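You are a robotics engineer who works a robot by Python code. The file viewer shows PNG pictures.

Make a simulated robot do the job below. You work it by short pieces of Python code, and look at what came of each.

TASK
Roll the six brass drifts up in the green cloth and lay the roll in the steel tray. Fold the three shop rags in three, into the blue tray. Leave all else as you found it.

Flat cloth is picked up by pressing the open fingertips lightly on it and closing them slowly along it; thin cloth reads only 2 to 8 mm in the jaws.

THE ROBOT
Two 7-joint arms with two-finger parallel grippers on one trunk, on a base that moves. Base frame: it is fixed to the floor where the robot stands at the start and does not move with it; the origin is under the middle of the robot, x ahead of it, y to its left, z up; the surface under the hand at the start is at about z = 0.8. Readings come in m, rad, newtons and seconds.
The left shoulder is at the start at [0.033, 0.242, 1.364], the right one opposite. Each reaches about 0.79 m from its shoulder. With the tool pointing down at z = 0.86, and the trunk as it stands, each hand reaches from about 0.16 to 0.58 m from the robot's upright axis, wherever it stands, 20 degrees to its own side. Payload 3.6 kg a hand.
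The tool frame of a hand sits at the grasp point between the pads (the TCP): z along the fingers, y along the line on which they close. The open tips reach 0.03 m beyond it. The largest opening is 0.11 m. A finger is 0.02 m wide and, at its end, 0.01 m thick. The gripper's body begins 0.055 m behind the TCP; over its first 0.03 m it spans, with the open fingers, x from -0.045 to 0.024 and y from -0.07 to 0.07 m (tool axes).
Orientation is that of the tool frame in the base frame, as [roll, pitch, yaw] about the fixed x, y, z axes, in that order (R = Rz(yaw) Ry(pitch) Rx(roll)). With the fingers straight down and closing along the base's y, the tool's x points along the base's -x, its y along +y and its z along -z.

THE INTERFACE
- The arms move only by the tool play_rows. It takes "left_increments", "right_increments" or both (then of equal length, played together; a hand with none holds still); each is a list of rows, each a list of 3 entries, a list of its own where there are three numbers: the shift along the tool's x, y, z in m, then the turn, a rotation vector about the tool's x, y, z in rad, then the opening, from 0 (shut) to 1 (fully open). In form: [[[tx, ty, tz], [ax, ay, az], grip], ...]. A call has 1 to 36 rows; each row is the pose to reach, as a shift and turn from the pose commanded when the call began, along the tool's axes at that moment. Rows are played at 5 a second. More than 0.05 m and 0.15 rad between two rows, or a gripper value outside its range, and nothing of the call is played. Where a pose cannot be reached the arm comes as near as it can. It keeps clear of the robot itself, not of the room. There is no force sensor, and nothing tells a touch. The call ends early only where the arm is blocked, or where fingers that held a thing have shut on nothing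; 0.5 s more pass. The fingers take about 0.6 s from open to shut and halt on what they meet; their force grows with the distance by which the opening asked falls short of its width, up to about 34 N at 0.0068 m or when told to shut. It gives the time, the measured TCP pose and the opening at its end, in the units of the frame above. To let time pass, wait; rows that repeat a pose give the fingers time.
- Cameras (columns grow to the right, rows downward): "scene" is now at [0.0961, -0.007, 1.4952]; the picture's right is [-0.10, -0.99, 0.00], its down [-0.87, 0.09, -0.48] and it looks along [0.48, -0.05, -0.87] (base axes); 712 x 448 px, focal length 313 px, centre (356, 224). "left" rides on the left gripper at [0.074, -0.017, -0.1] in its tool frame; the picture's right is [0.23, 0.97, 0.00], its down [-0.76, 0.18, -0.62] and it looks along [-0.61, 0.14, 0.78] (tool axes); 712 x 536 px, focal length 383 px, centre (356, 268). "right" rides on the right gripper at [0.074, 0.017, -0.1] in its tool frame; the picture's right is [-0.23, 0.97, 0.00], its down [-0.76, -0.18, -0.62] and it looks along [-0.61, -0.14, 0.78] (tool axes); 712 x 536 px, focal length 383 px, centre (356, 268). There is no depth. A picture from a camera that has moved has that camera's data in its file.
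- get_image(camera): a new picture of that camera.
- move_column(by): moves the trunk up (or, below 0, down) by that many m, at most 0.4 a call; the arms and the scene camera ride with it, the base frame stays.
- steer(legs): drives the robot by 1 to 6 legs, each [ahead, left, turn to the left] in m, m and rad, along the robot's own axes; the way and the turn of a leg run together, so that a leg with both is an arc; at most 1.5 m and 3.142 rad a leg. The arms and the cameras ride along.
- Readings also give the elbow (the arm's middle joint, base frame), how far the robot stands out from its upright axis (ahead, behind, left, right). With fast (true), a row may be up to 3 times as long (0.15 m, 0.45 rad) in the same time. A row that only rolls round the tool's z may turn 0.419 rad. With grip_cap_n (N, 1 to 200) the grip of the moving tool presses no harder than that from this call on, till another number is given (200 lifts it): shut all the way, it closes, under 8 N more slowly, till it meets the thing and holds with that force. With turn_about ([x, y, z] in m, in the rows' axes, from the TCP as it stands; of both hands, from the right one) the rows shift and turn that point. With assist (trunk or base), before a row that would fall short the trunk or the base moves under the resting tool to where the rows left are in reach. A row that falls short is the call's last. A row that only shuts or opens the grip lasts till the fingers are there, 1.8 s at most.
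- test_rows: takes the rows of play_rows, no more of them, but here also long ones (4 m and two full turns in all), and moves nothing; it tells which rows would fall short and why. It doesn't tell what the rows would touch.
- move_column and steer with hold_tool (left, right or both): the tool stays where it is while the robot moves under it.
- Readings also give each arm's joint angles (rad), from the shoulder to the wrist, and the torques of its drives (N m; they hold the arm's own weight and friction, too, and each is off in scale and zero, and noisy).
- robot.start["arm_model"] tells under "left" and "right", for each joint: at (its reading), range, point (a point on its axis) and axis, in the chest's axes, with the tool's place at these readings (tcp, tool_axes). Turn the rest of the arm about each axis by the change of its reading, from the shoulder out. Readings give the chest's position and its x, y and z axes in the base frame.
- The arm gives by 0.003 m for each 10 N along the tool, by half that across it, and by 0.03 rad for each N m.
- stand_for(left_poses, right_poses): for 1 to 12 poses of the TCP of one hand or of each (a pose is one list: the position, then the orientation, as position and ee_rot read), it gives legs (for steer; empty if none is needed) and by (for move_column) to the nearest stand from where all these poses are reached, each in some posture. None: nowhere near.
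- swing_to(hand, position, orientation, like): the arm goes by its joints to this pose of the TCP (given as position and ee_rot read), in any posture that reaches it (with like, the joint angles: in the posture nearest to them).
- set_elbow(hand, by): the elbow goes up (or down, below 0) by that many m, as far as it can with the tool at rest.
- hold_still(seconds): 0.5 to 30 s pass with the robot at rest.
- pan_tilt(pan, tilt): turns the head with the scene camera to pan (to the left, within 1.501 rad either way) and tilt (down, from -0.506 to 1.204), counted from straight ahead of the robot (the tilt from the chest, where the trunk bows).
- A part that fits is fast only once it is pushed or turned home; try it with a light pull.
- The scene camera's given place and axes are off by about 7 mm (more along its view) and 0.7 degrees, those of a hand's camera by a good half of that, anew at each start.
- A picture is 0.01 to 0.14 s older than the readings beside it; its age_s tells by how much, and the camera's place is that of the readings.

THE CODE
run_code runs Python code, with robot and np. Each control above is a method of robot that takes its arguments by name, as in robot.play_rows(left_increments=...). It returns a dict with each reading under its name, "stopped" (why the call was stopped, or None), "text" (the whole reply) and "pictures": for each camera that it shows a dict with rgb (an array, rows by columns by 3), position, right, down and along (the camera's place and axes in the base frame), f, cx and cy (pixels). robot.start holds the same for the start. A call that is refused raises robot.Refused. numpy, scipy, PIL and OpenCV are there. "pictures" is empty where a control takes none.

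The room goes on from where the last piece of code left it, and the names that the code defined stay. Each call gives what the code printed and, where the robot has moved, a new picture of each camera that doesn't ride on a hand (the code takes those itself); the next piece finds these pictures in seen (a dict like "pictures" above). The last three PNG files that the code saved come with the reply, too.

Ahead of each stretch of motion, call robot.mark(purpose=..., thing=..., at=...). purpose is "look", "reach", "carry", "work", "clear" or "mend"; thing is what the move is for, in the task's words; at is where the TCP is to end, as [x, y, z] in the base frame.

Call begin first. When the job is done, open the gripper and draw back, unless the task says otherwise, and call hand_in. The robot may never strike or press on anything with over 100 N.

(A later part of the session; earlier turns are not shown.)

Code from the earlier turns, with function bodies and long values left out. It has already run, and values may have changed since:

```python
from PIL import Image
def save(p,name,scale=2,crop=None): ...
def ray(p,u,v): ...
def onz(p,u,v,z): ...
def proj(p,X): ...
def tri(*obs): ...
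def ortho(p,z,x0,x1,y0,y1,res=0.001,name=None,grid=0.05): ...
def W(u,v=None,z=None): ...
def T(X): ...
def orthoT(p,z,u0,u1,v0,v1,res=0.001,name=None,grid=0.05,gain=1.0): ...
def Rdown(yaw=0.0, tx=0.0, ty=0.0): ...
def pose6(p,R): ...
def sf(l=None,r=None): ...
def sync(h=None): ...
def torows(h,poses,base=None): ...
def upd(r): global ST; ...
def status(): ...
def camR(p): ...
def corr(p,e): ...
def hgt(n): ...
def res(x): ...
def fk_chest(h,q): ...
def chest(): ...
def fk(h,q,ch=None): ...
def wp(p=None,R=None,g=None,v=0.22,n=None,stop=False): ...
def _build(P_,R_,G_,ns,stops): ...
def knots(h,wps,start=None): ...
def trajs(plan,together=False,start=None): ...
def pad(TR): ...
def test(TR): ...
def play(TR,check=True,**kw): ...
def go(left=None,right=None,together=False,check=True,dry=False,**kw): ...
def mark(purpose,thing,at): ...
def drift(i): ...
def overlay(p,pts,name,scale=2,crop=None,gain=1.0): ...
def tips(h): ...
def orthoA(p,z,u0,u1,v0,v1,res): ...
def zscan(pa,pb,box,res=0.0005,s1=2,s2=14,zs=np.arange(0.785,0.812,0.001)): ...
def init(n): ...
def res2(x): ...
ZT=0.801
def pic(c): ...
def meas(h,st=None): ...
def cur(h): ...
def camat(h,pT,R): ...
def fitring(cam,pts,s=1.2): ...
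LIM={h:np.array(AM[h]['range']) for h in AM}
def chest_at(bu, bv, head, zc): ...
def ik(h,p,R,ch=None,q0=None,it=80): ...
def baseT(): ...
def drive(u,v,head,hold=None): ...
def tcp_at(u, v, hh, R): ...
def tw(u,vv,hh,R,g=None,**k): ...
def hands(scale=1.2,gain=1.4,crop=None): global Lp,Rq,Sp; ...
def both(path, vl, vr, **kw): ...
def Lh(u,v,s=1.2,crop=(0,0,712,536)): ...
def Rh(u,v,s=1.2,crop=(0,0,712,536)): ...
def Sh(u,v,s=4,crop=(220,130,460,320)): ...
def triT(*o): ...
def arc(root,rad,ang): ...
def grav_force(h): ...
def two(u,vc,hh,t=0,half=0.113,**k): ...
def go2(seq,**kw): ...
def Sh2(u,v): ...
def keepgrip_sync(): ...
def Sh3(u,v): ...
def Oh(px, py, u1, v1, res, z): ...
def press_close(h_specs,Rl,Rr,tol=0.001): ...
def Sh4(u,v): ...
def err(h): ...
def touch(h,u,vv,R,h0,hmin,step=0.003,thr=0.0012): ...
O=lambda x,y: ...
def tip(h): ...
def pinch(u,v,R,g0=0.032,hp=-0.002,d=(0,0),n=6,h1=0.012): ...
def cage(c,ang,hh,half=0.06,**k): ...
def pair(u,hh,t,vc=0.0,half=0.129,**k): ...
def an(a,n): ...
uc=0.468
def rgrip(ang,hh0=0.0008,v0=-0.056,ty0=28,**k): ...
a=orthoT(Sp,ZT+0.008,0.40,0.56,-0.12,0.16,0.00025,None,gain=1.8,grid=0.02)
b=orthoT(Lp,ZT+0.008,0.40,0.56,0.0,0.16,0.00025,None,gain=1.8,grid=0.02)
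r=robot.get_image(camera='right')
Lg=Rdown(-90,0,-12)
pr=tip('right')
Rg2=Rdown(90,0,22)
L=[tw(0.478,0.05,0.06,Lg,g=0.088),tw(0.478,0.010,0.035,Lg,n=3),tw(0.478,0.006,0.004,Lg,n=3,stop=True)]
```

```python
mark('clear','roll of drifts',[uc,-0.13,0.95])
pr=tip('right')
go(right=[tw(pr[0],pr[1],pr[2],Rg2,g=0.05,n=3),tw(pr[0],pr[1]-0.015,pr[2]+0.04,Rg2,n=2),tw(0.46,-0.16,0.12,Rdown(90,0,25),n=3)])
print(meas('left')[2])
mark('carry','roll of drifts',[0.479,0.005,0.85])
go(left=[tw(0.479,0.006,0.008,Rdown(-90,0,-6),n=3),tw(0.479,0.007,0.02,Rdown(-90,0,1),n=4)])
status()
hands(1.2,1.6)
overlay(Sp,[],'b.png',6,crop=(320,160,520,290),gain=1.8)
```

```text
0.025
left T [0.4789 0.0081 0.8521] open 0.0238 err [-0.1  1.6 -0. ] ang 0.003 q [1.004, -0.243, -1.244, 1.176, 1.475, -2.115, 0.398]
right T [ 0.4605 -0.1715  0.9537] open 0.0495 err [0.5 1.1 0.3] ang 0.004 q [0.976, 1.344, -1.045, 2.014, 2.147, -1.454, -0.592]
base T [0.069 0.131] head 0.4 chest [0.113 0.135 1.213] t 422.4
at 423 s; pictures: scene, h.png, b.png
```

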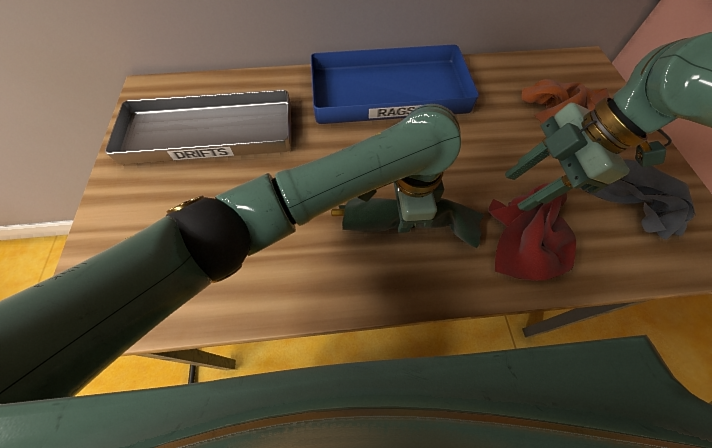

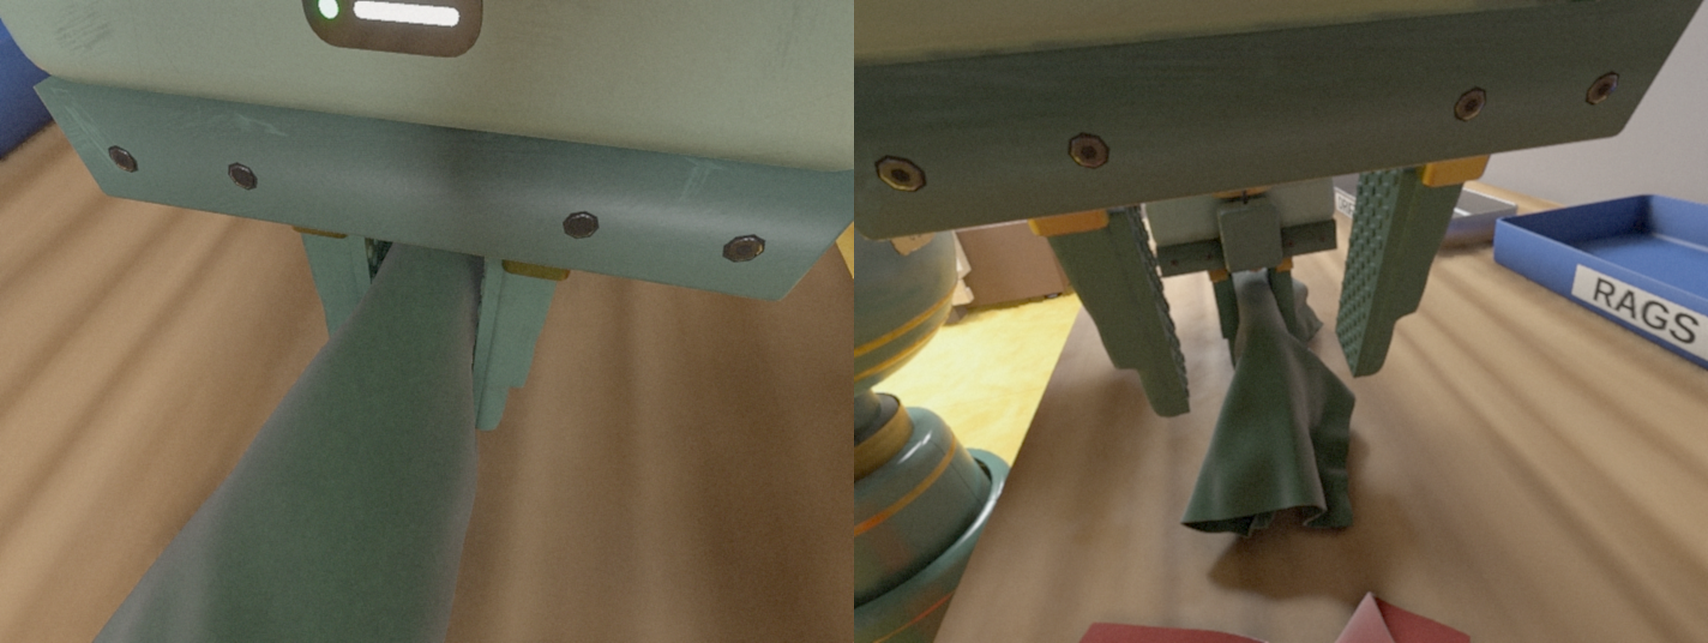

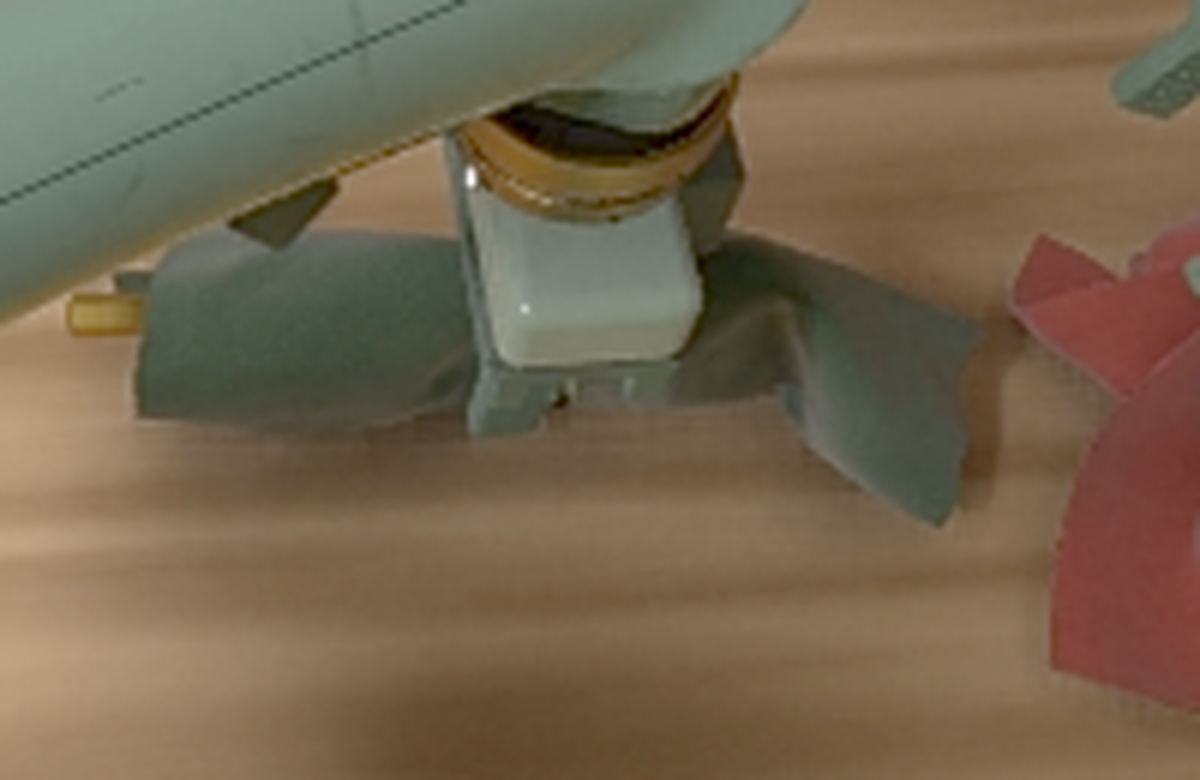

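```python
mark('carry','roll of drifts',[0.52,0.24,0.905])
go(left=[tw(0.481,0.015,0.045,Rdown(-90,0,8),n=4),tw(0.50,0.12,0.07,Rdown(-90,-2,8),v=0.14),tw(0.52,0.24,0.075,Rdown(-90,-5,8),v=0.14)])
status()
hands(1.2,1.6)
overlay(Sp,[],'b.png',6,crop=(170,110,400,270),gain=1.8)
```

```text
left T [0.5167 0.2368 0.9075] open 0.0238 err [-0.7  1.  -0.4] ang 0.004 q [1.082, 0.4, -1.189, 1.81, 1.834, -2.426, 0.565]
right T [ 0.4604 -0.1716  0.9537] open 0.0495 err [0.4 1.1 0.3] ang 0.004 q [0.977, 1.344, -1.045, 2.014, 2.147, -1.456, -0.592]
base T [0.069 0.131] head 0.4 chest [0.113 0.135 1.213] t 426.1
at 427 s; pictures: scene, h.png, b.png
```

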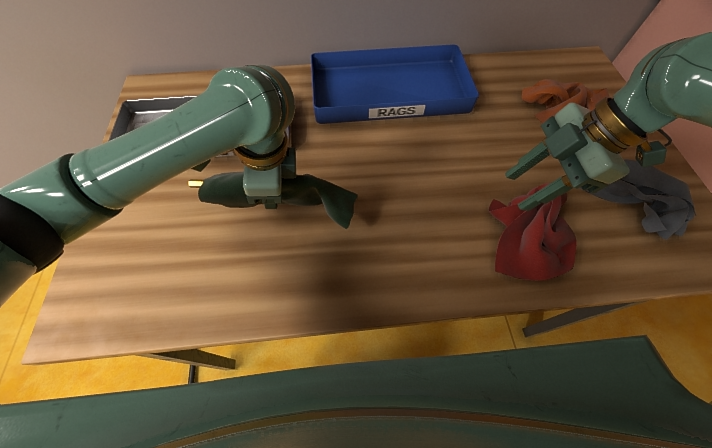

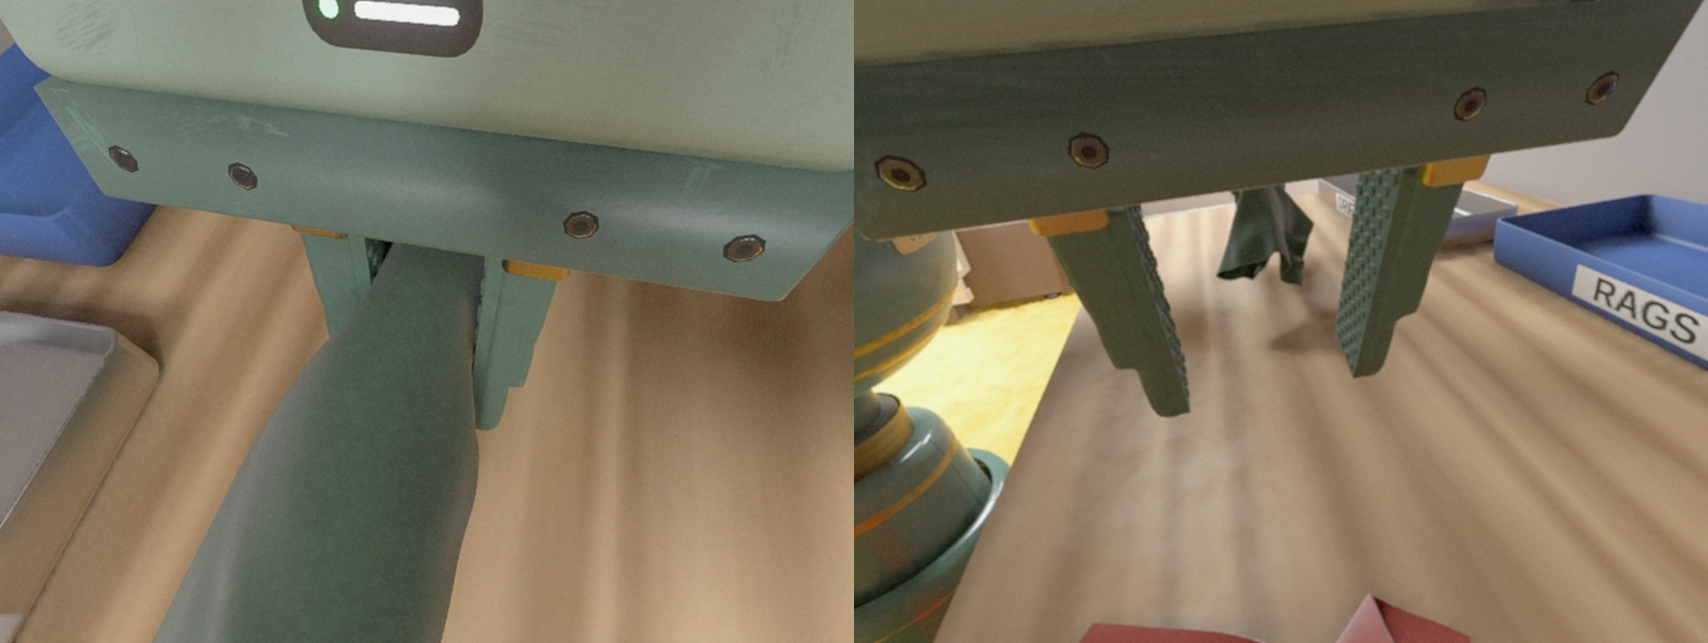

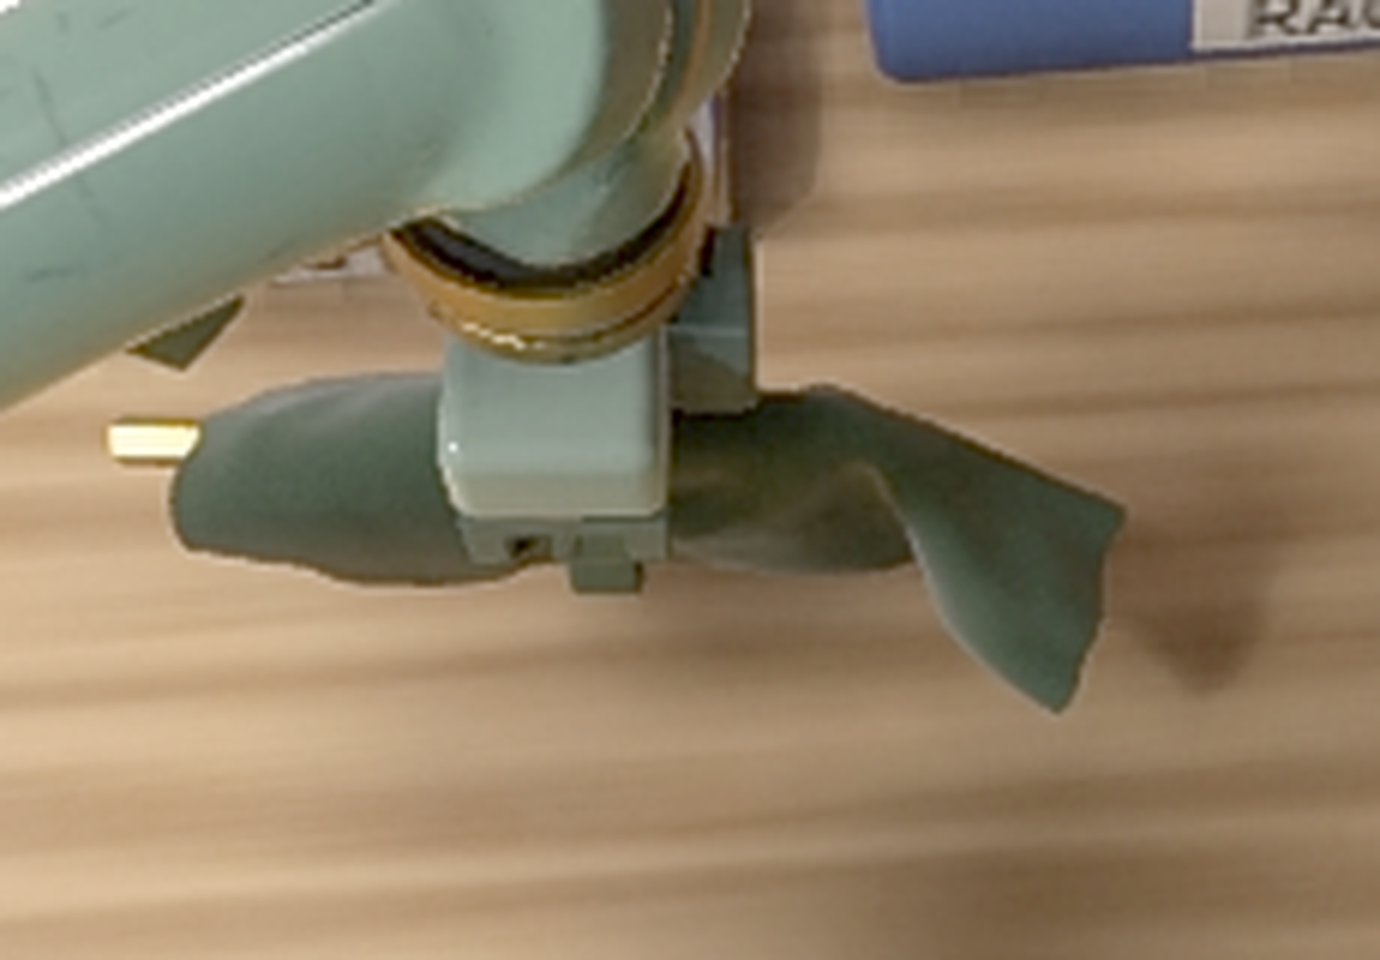

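```python
mark('carry','roll of drifts',[0.745,0.37,0.92])
r=drive(0.135,0.274,0); print(r['stopped'],baseT(),tip('left'),tip('right'))
go(left=[tw(0.66,0.378,0.095,Rdown(-90,-12,7),v=0.15),tw(0.745,0.372,0.088,Rdown(-90,-18,6),v=0.12)])
status()
hands(1.2,1.6)
overlay(Sp,[],'b.png',6,crop=(160,70,390,230),gain=1.8)
```

```text
None (np.float64(0.1325913882000495), np.float64(0.2815085500925039), np.float64(-0.07628320808168507)) [0.58832626 0.38301192 0.07456039] [ 0.52545393 -0.01648718  0.12039703]
left T [0.736  0.3697 0.9189] open 0.0238 err [ 0.2  0.8 -0.4] ang 0.005 q [1.136, 0.194, -1.007, 1.293, 1.272, -2.026, -0.047]
right T [ 0.5258 -0.0293  0.9534] open 0.0495 err [ 0.3 -0.1 -0.4] ang 0.002 q [0.977, 1.344, -1.045, 2.016, 2.147, -1.456, -0.592]
base T [0.133 0.281] head -0.1 chest [0.181 0.28  1.213] t 435.5
at 436 s; pictures: scene, h.png, b.png
```

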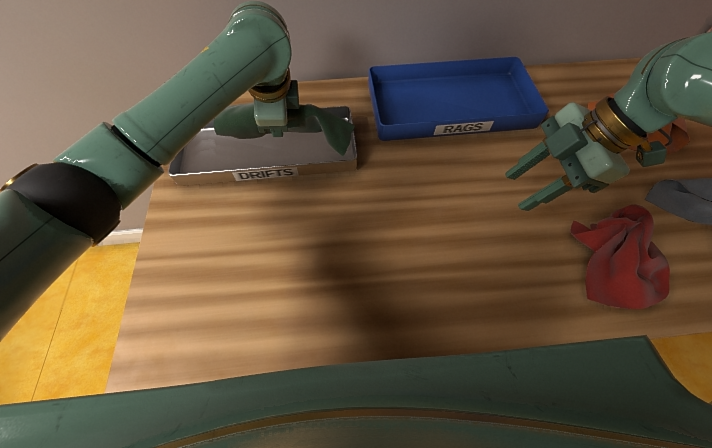

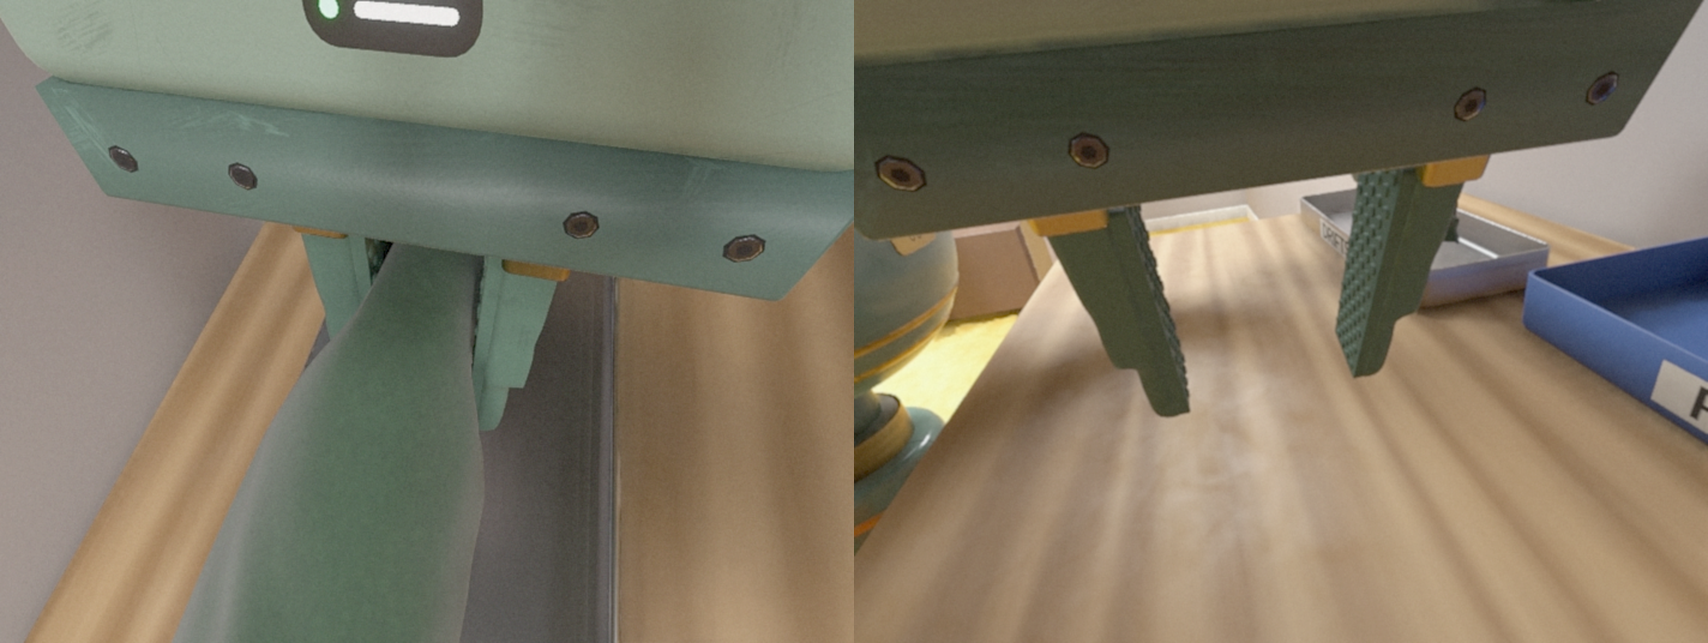

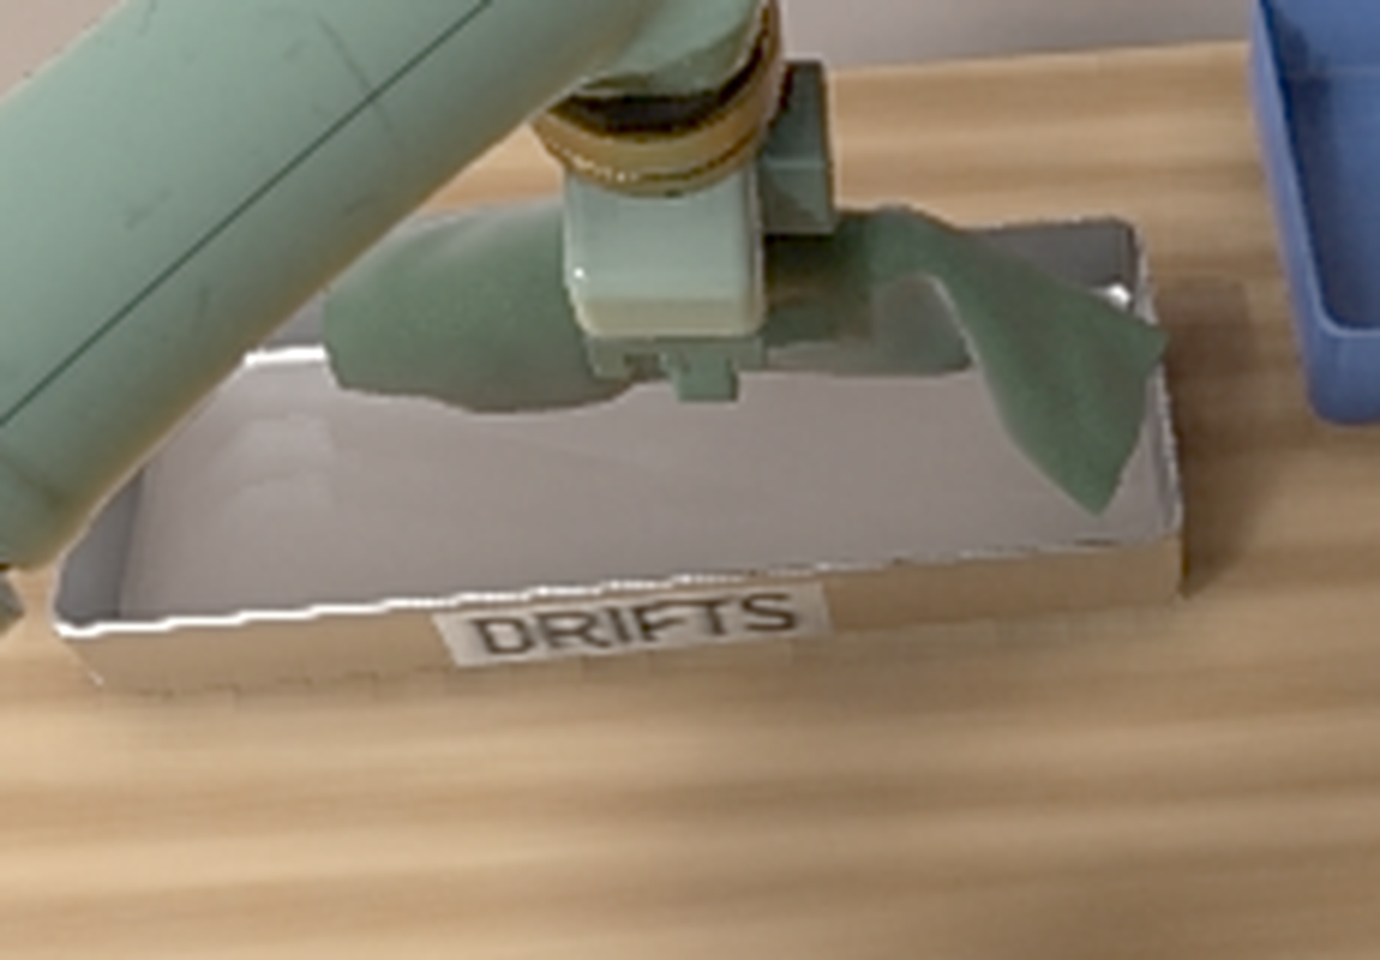

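```python
mark('carry','roll of drifts',[0.77,0.405,0.84])
go(left=[tw(0.742,0.384,0.062,Rdown(-89,-18,4),n=3),tw(0.75,0.396,0.03,Rdown(-88,-18,3),n=4),tw(0.772,0.404,0.014,Rdown(-88,-18,2),n=4),tw(0.785,0.406,0.0105,Rdown(-88,-18,2),n=3)])
status()
hands(1.2,1.6)
overlay(Sp,[],'b.png',6,crop=(160,70,390,230),gain=1.8)
```

```text
left T [0.7751 0.4039 0.8427] open 0.0234 err [-0.6 -1.1  1.5] ang 0.008 q [1.103, 0.176, -1.007, 0.965, 1.098, -1.581, -0.407]
right T [ 0.5256 -0.0294  0.9536] open 0.0495 err [ 0.1 -0.3 -0.2] ang 0.002 q [0.977, 1.344, -1.045, 2.016, 2.147, -1.456, -0.592]
base T [0.133 0.281] head -0.1 chest [0.181 0.28  1.213] t 439.3
at 441 s; pictures: scene, h.png, b.png
```

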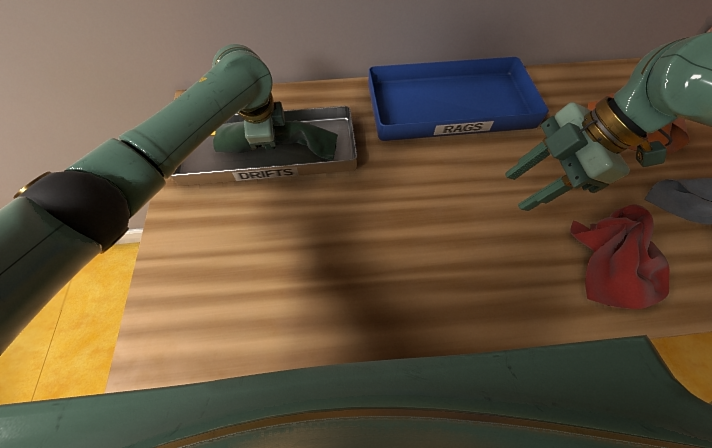

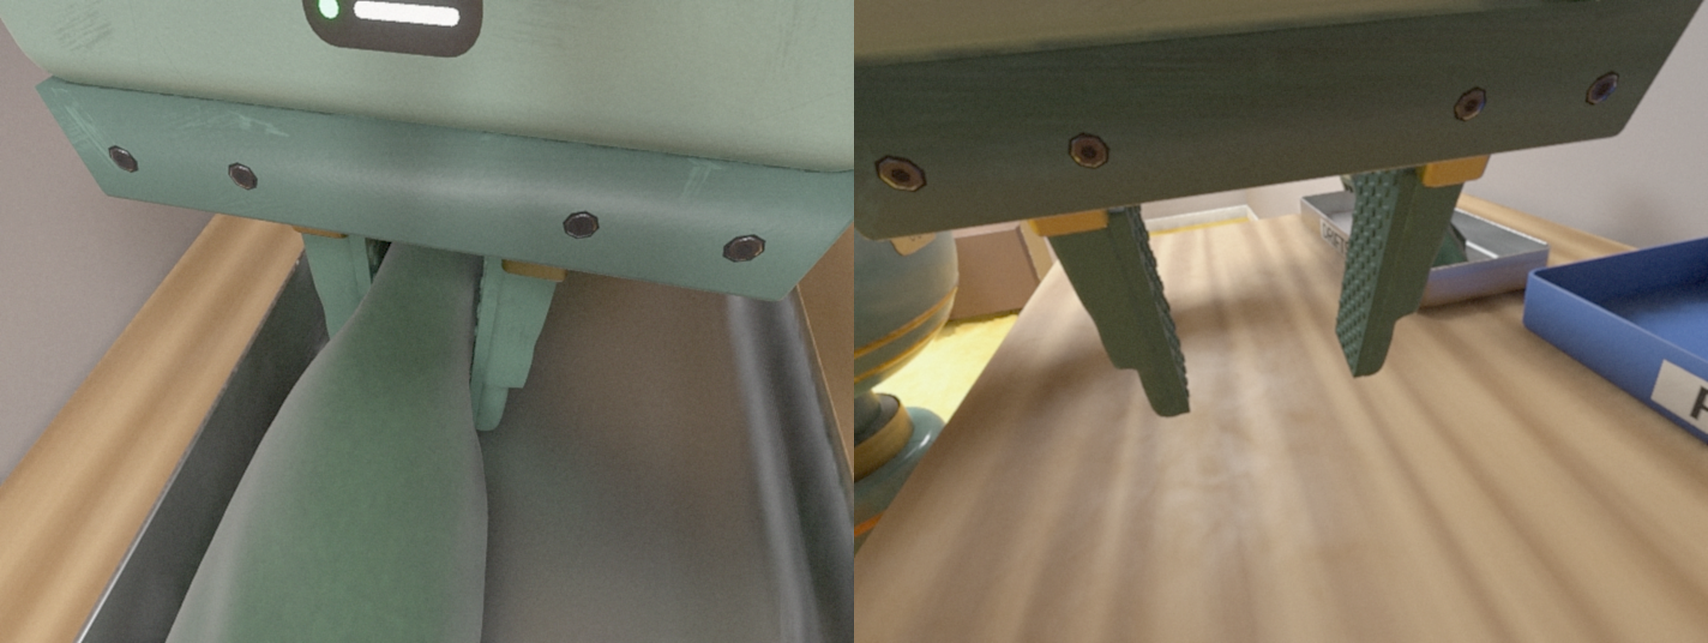

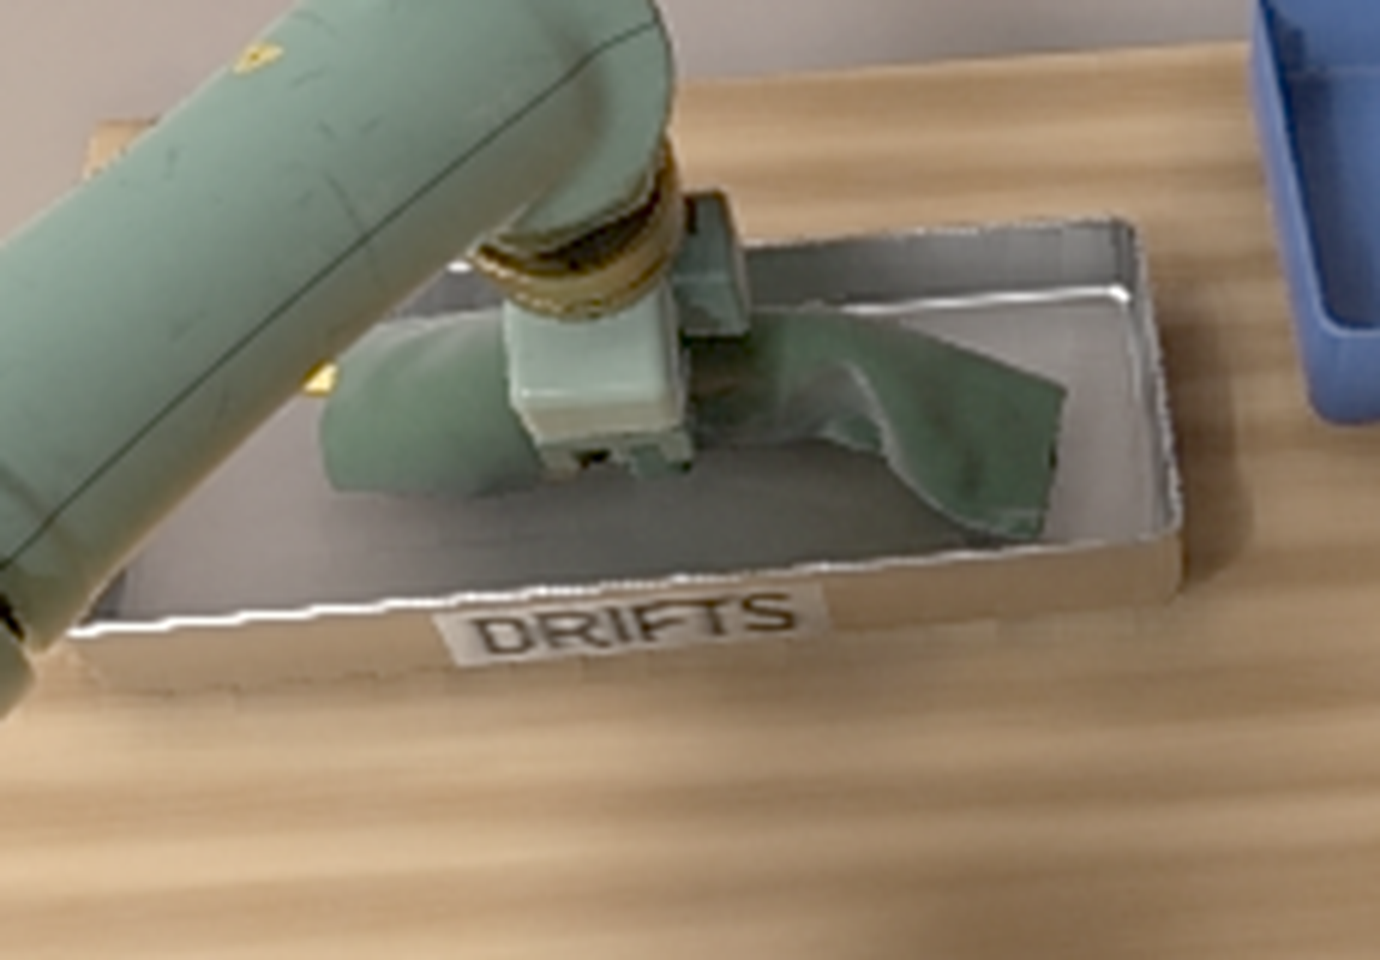

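```python
mark('clear','roll of drifts',[0.76,0.56,0.93])
Rt=Rdown(-88,-18,2)
go(left=[tw(0.785,0.406,0.0135,Rt,g=0.04,n=5),tw(0.785,0.406,0.0175,Rt,g=0.064,n=5,stop=True),tw(0.775,0.408,0.055,Rt,n=3),tw(0.77,0.48,0.085,Rdown(-88,-18,-8),n=3),tw(0.775,0.565,0.08,Rdown(-88,-20,-20),n=4)])
status()
hands(1.2,1.6)
overlay(Sp,[],'b.png',6,crop=(160,70,390,230),gain=1.8)
```

```text
left T [0.765  0.5751 0.9134] open 0.064 err [-0.4 -0.2  1.6] ang 0.005 q [0.983, 0.623, -0.63, 1.185, 1.6, -1.566, -0.916]
right T [ 0.5252 -0.0295  0.9539] open 0.0495 err [-0.3 -0.3  0.1] ang 0.001 q [0.977, 1.344, -1.045, 2.016, 2.149, -1.456, -0.592]
base T [0.133 0.281] head -0.1 chest [0.181 0.28  1.213] t 446.1
at 446 s; pictures: scene, h.png, b.png
```

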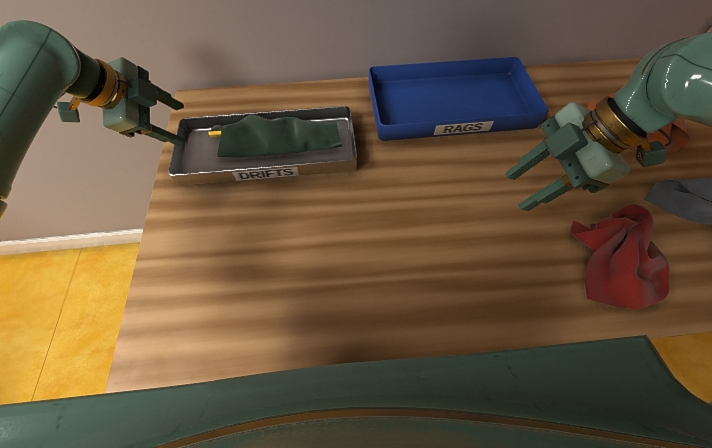

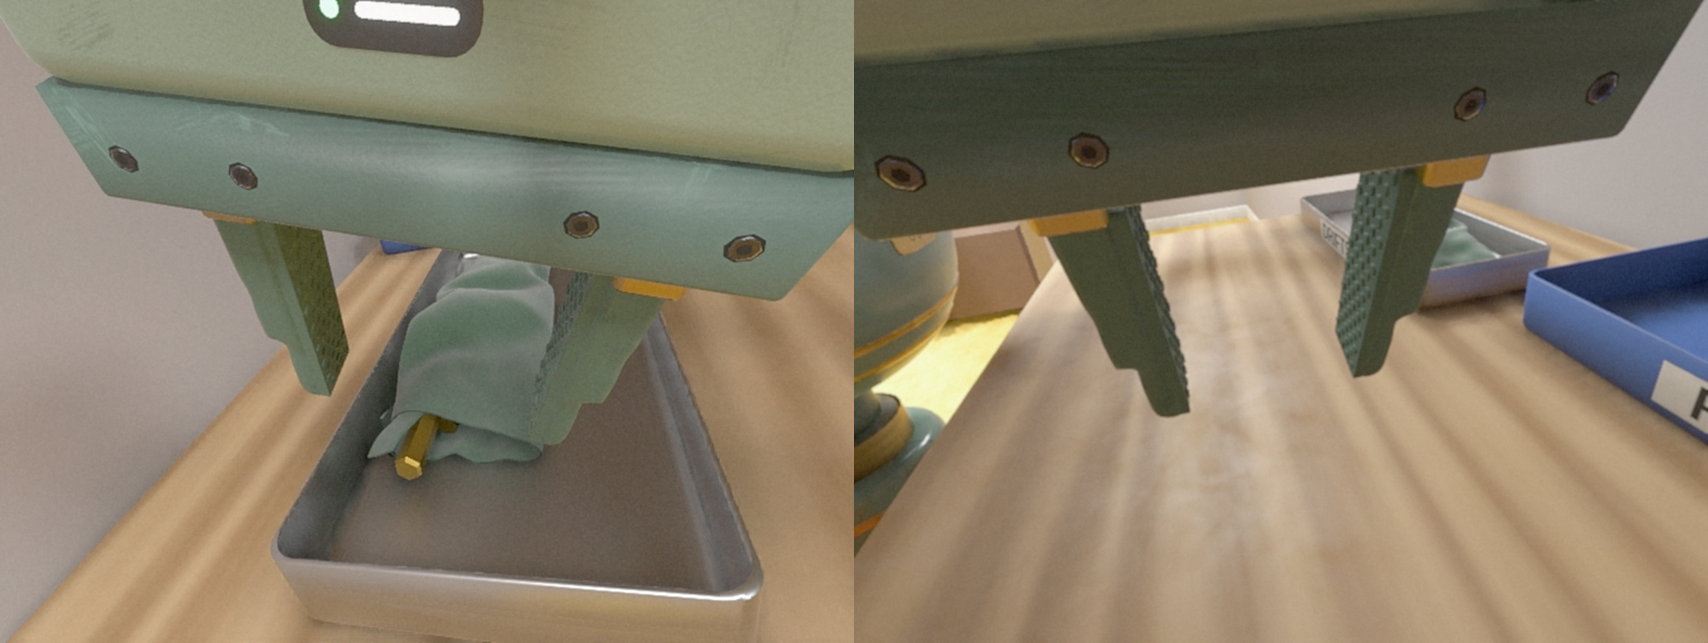

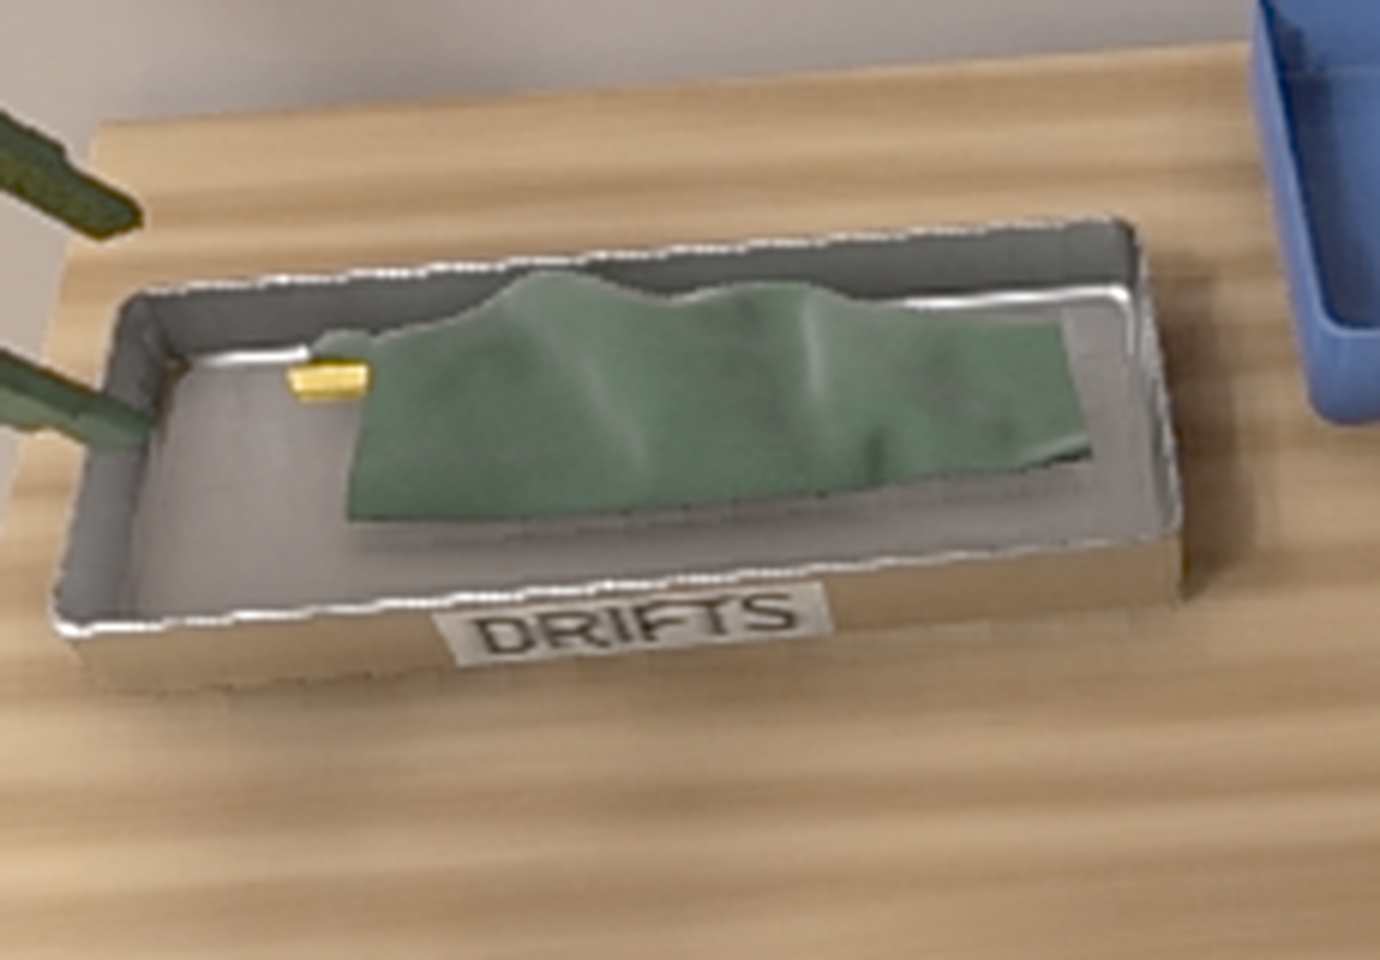

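```python
overlay(Lp,[],None,7,crop=(240,120,420,330),gain=1.7).rotate(180).save('a.png')
a=orthoT(Sp,ZT+0.012,0.68,0.87,0.21,0.62,0.0003,'o.png',gain=1.8,grid=0.02)
c=(160,70,390,230)
print(triT(Lh(408,467),Sh(292,383,6,c)),triT(Lh(541,455),Sh(350,518,6,c)),triT(Lh(371,457),Sh(315,345,6,c)))
```

```text
(array([0.8105, 0.5393, 0.0226]), [1.3, 0.4]) (array([0.7536, 0.5177, 0.0092]), [0.3, 0.1]) (array([0.8312, 0.5334, 0.0221]), [2.6, 0.9])
at 446 s; pictures: a.png, o.png
```

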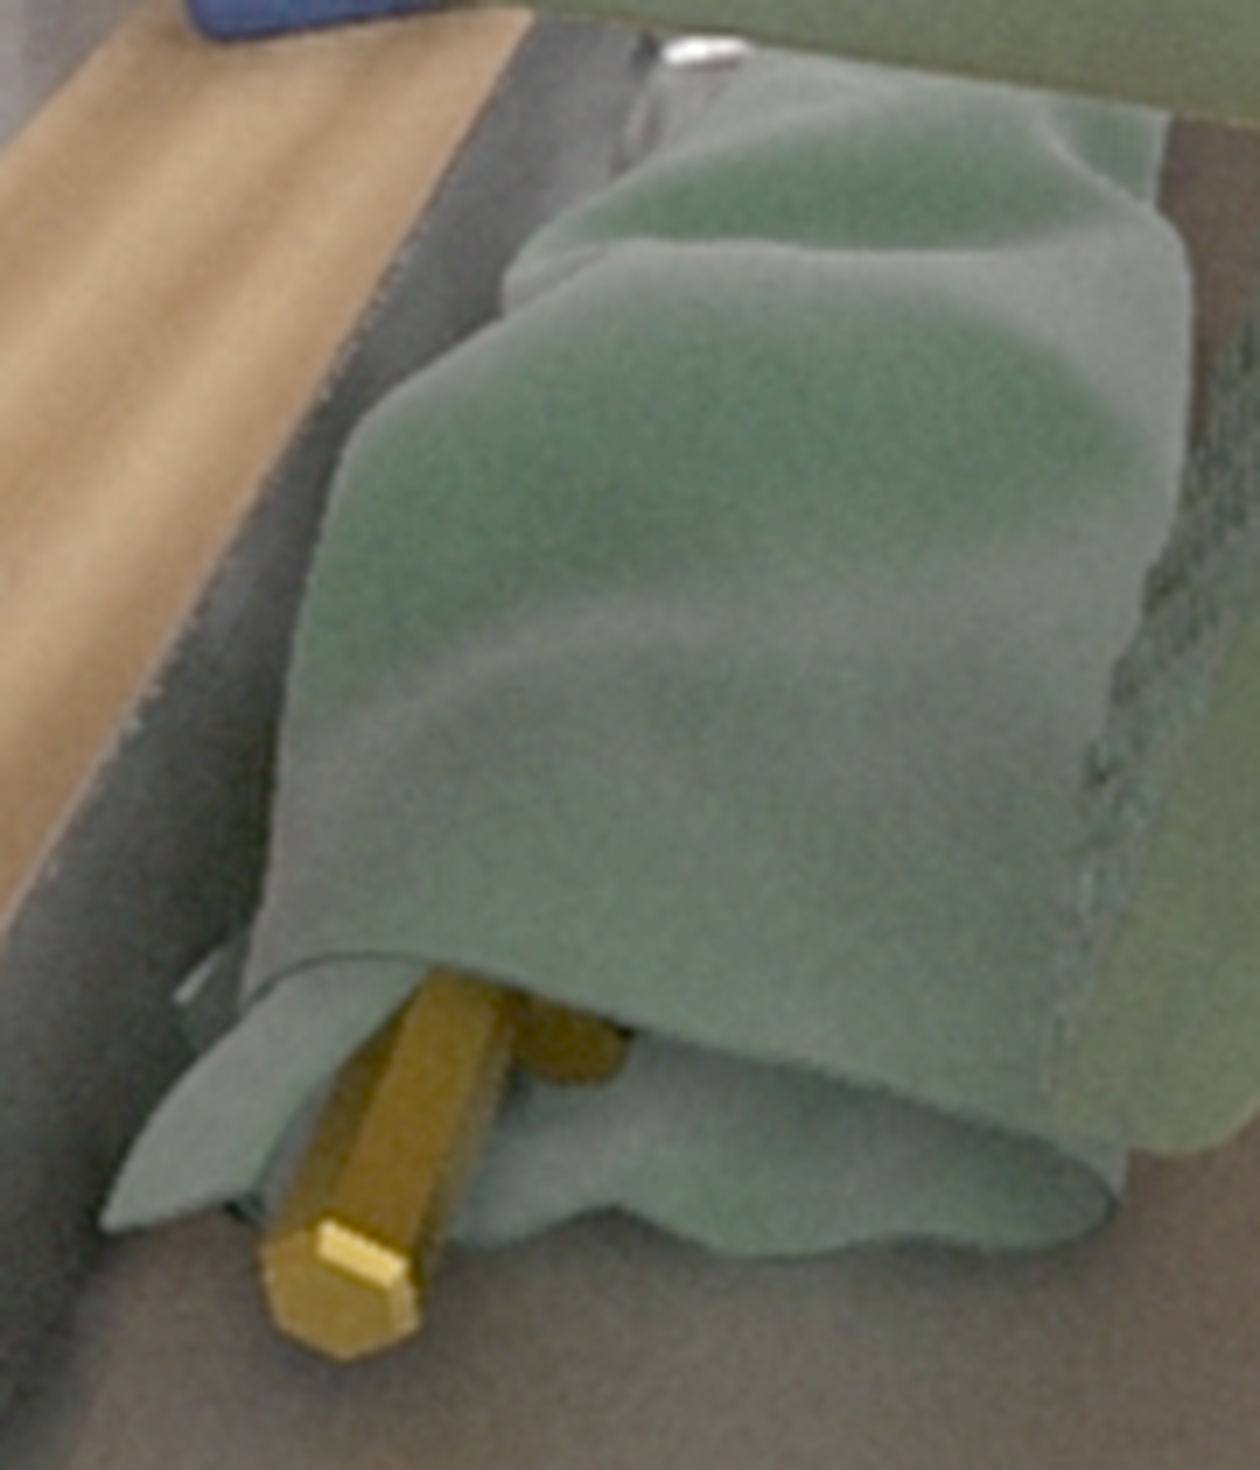

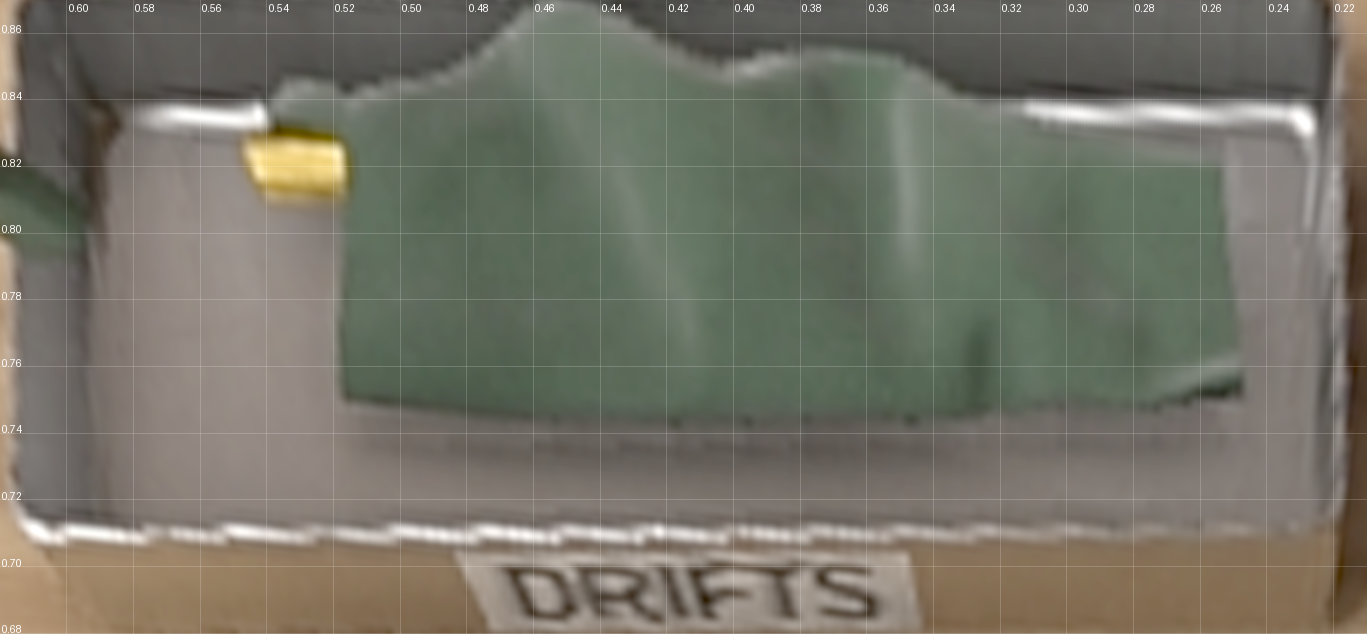

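```python
def reach(h,u,v,hh,R,base=None):
    b=base or baseT()
    return ik(h,W(tcp_at(u,v,hh,R)),R,chest_at(b[0],b[1],b[2],1.213))
print(reach('right',0.78,0.26,0.006,Rdown(90,-25)))
```

```text
(array([ 1.19836446, -0.01563766, -1.32024993,  0.81972242,  1.06058756,
       -1.32510744, -0.27814525]), np.float64(0.00013534901311181764), array([[ 0.22139484,  0.04181791,  1.21075585],
       [ 0.20051978, -0.02289864,  1.21075586],
       [ 0.2792371 , -0.04673027,  1.16617461],
       [ 0.47449107, -0.07646701,  1.0684041 ],
       [ 0.56410385, -0.05567606,  1.03892504],
       [ 0.73339389,  0.03758733,  1.00740708],
       [ 0.75561861,  0.0305029 ,  0.95755407]]))
at 446 s; pictures: none, as the robot has not moved
```

```python
for base in [None,(0.145,0.28,8)]:
  for h,v,yaw in [('right',0.26,90),('left',0.51,-90)]:
    for ty in ([0,15] if h=='right' else [0]):
      out=[]
      for u in [0.72,0.76,0.80,0.83]:
        for t in range(0,-60,-3):
            q,e,_=reach(h,u,v,0.008,Rdown(yaw,t,ty),base)
            if e<0.001 and q[3]>0.45: break
        out.append((u,t))
      print(base,h,ty,out)
print(LIM['right'])
```

```text
None right 0 [(0.72, 0), (0.76, -12), (0.8, -24), (0.83, -36)]
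None right 15 [(0.72, 0), (0.76, -6), (0.8, -18), (0.83, -27)]
None left 0 [(0.72, 0), (0.76, 0), (0.8, -9), (0.83, -18)]
(0.145, 0.28, 8) right 0 [(0.72, 0), (0.76, 0), (0.8, -9), (0.83, -18)]
(0.145, 0.28, 8) right 15 [(0.72, 0), (0.76, 0), (0.8, -3), (0.83, -12)]
(0.145, 0.28, 8) left 0 [(0.72, 0), (0.76, -6), (0.8, -15), (0.83, -27)]
[[-1.15192  2.96706]
 [-0.40143  2.56563]
 [-2.56563  2.56563]
 [ 0.03491  2.51327]
 [-2.86234  2.86234]
 [-2.86234  2.86234]
 [-3.00197  3.00197]]
at 446 s; pictures: none, as the robot has not moved
```

```python
mark('mend','roll of drifts',[0.77,0.19,0.91])
go(right=[tw(0.66,0.10,0.115,Rdown(90,-8,25),g=0.06),tw(0.78,0.205,0.075,Rdown(90,-18,22),g=0.075)])
hands(1.2,1.6)
overlay(Rq,[],None,6,crop=(250,130,460,330),gain=1.9).rotate(180).save('a.png')
```

```text
at 448 s; pictures: scene, h.png, a.png
```

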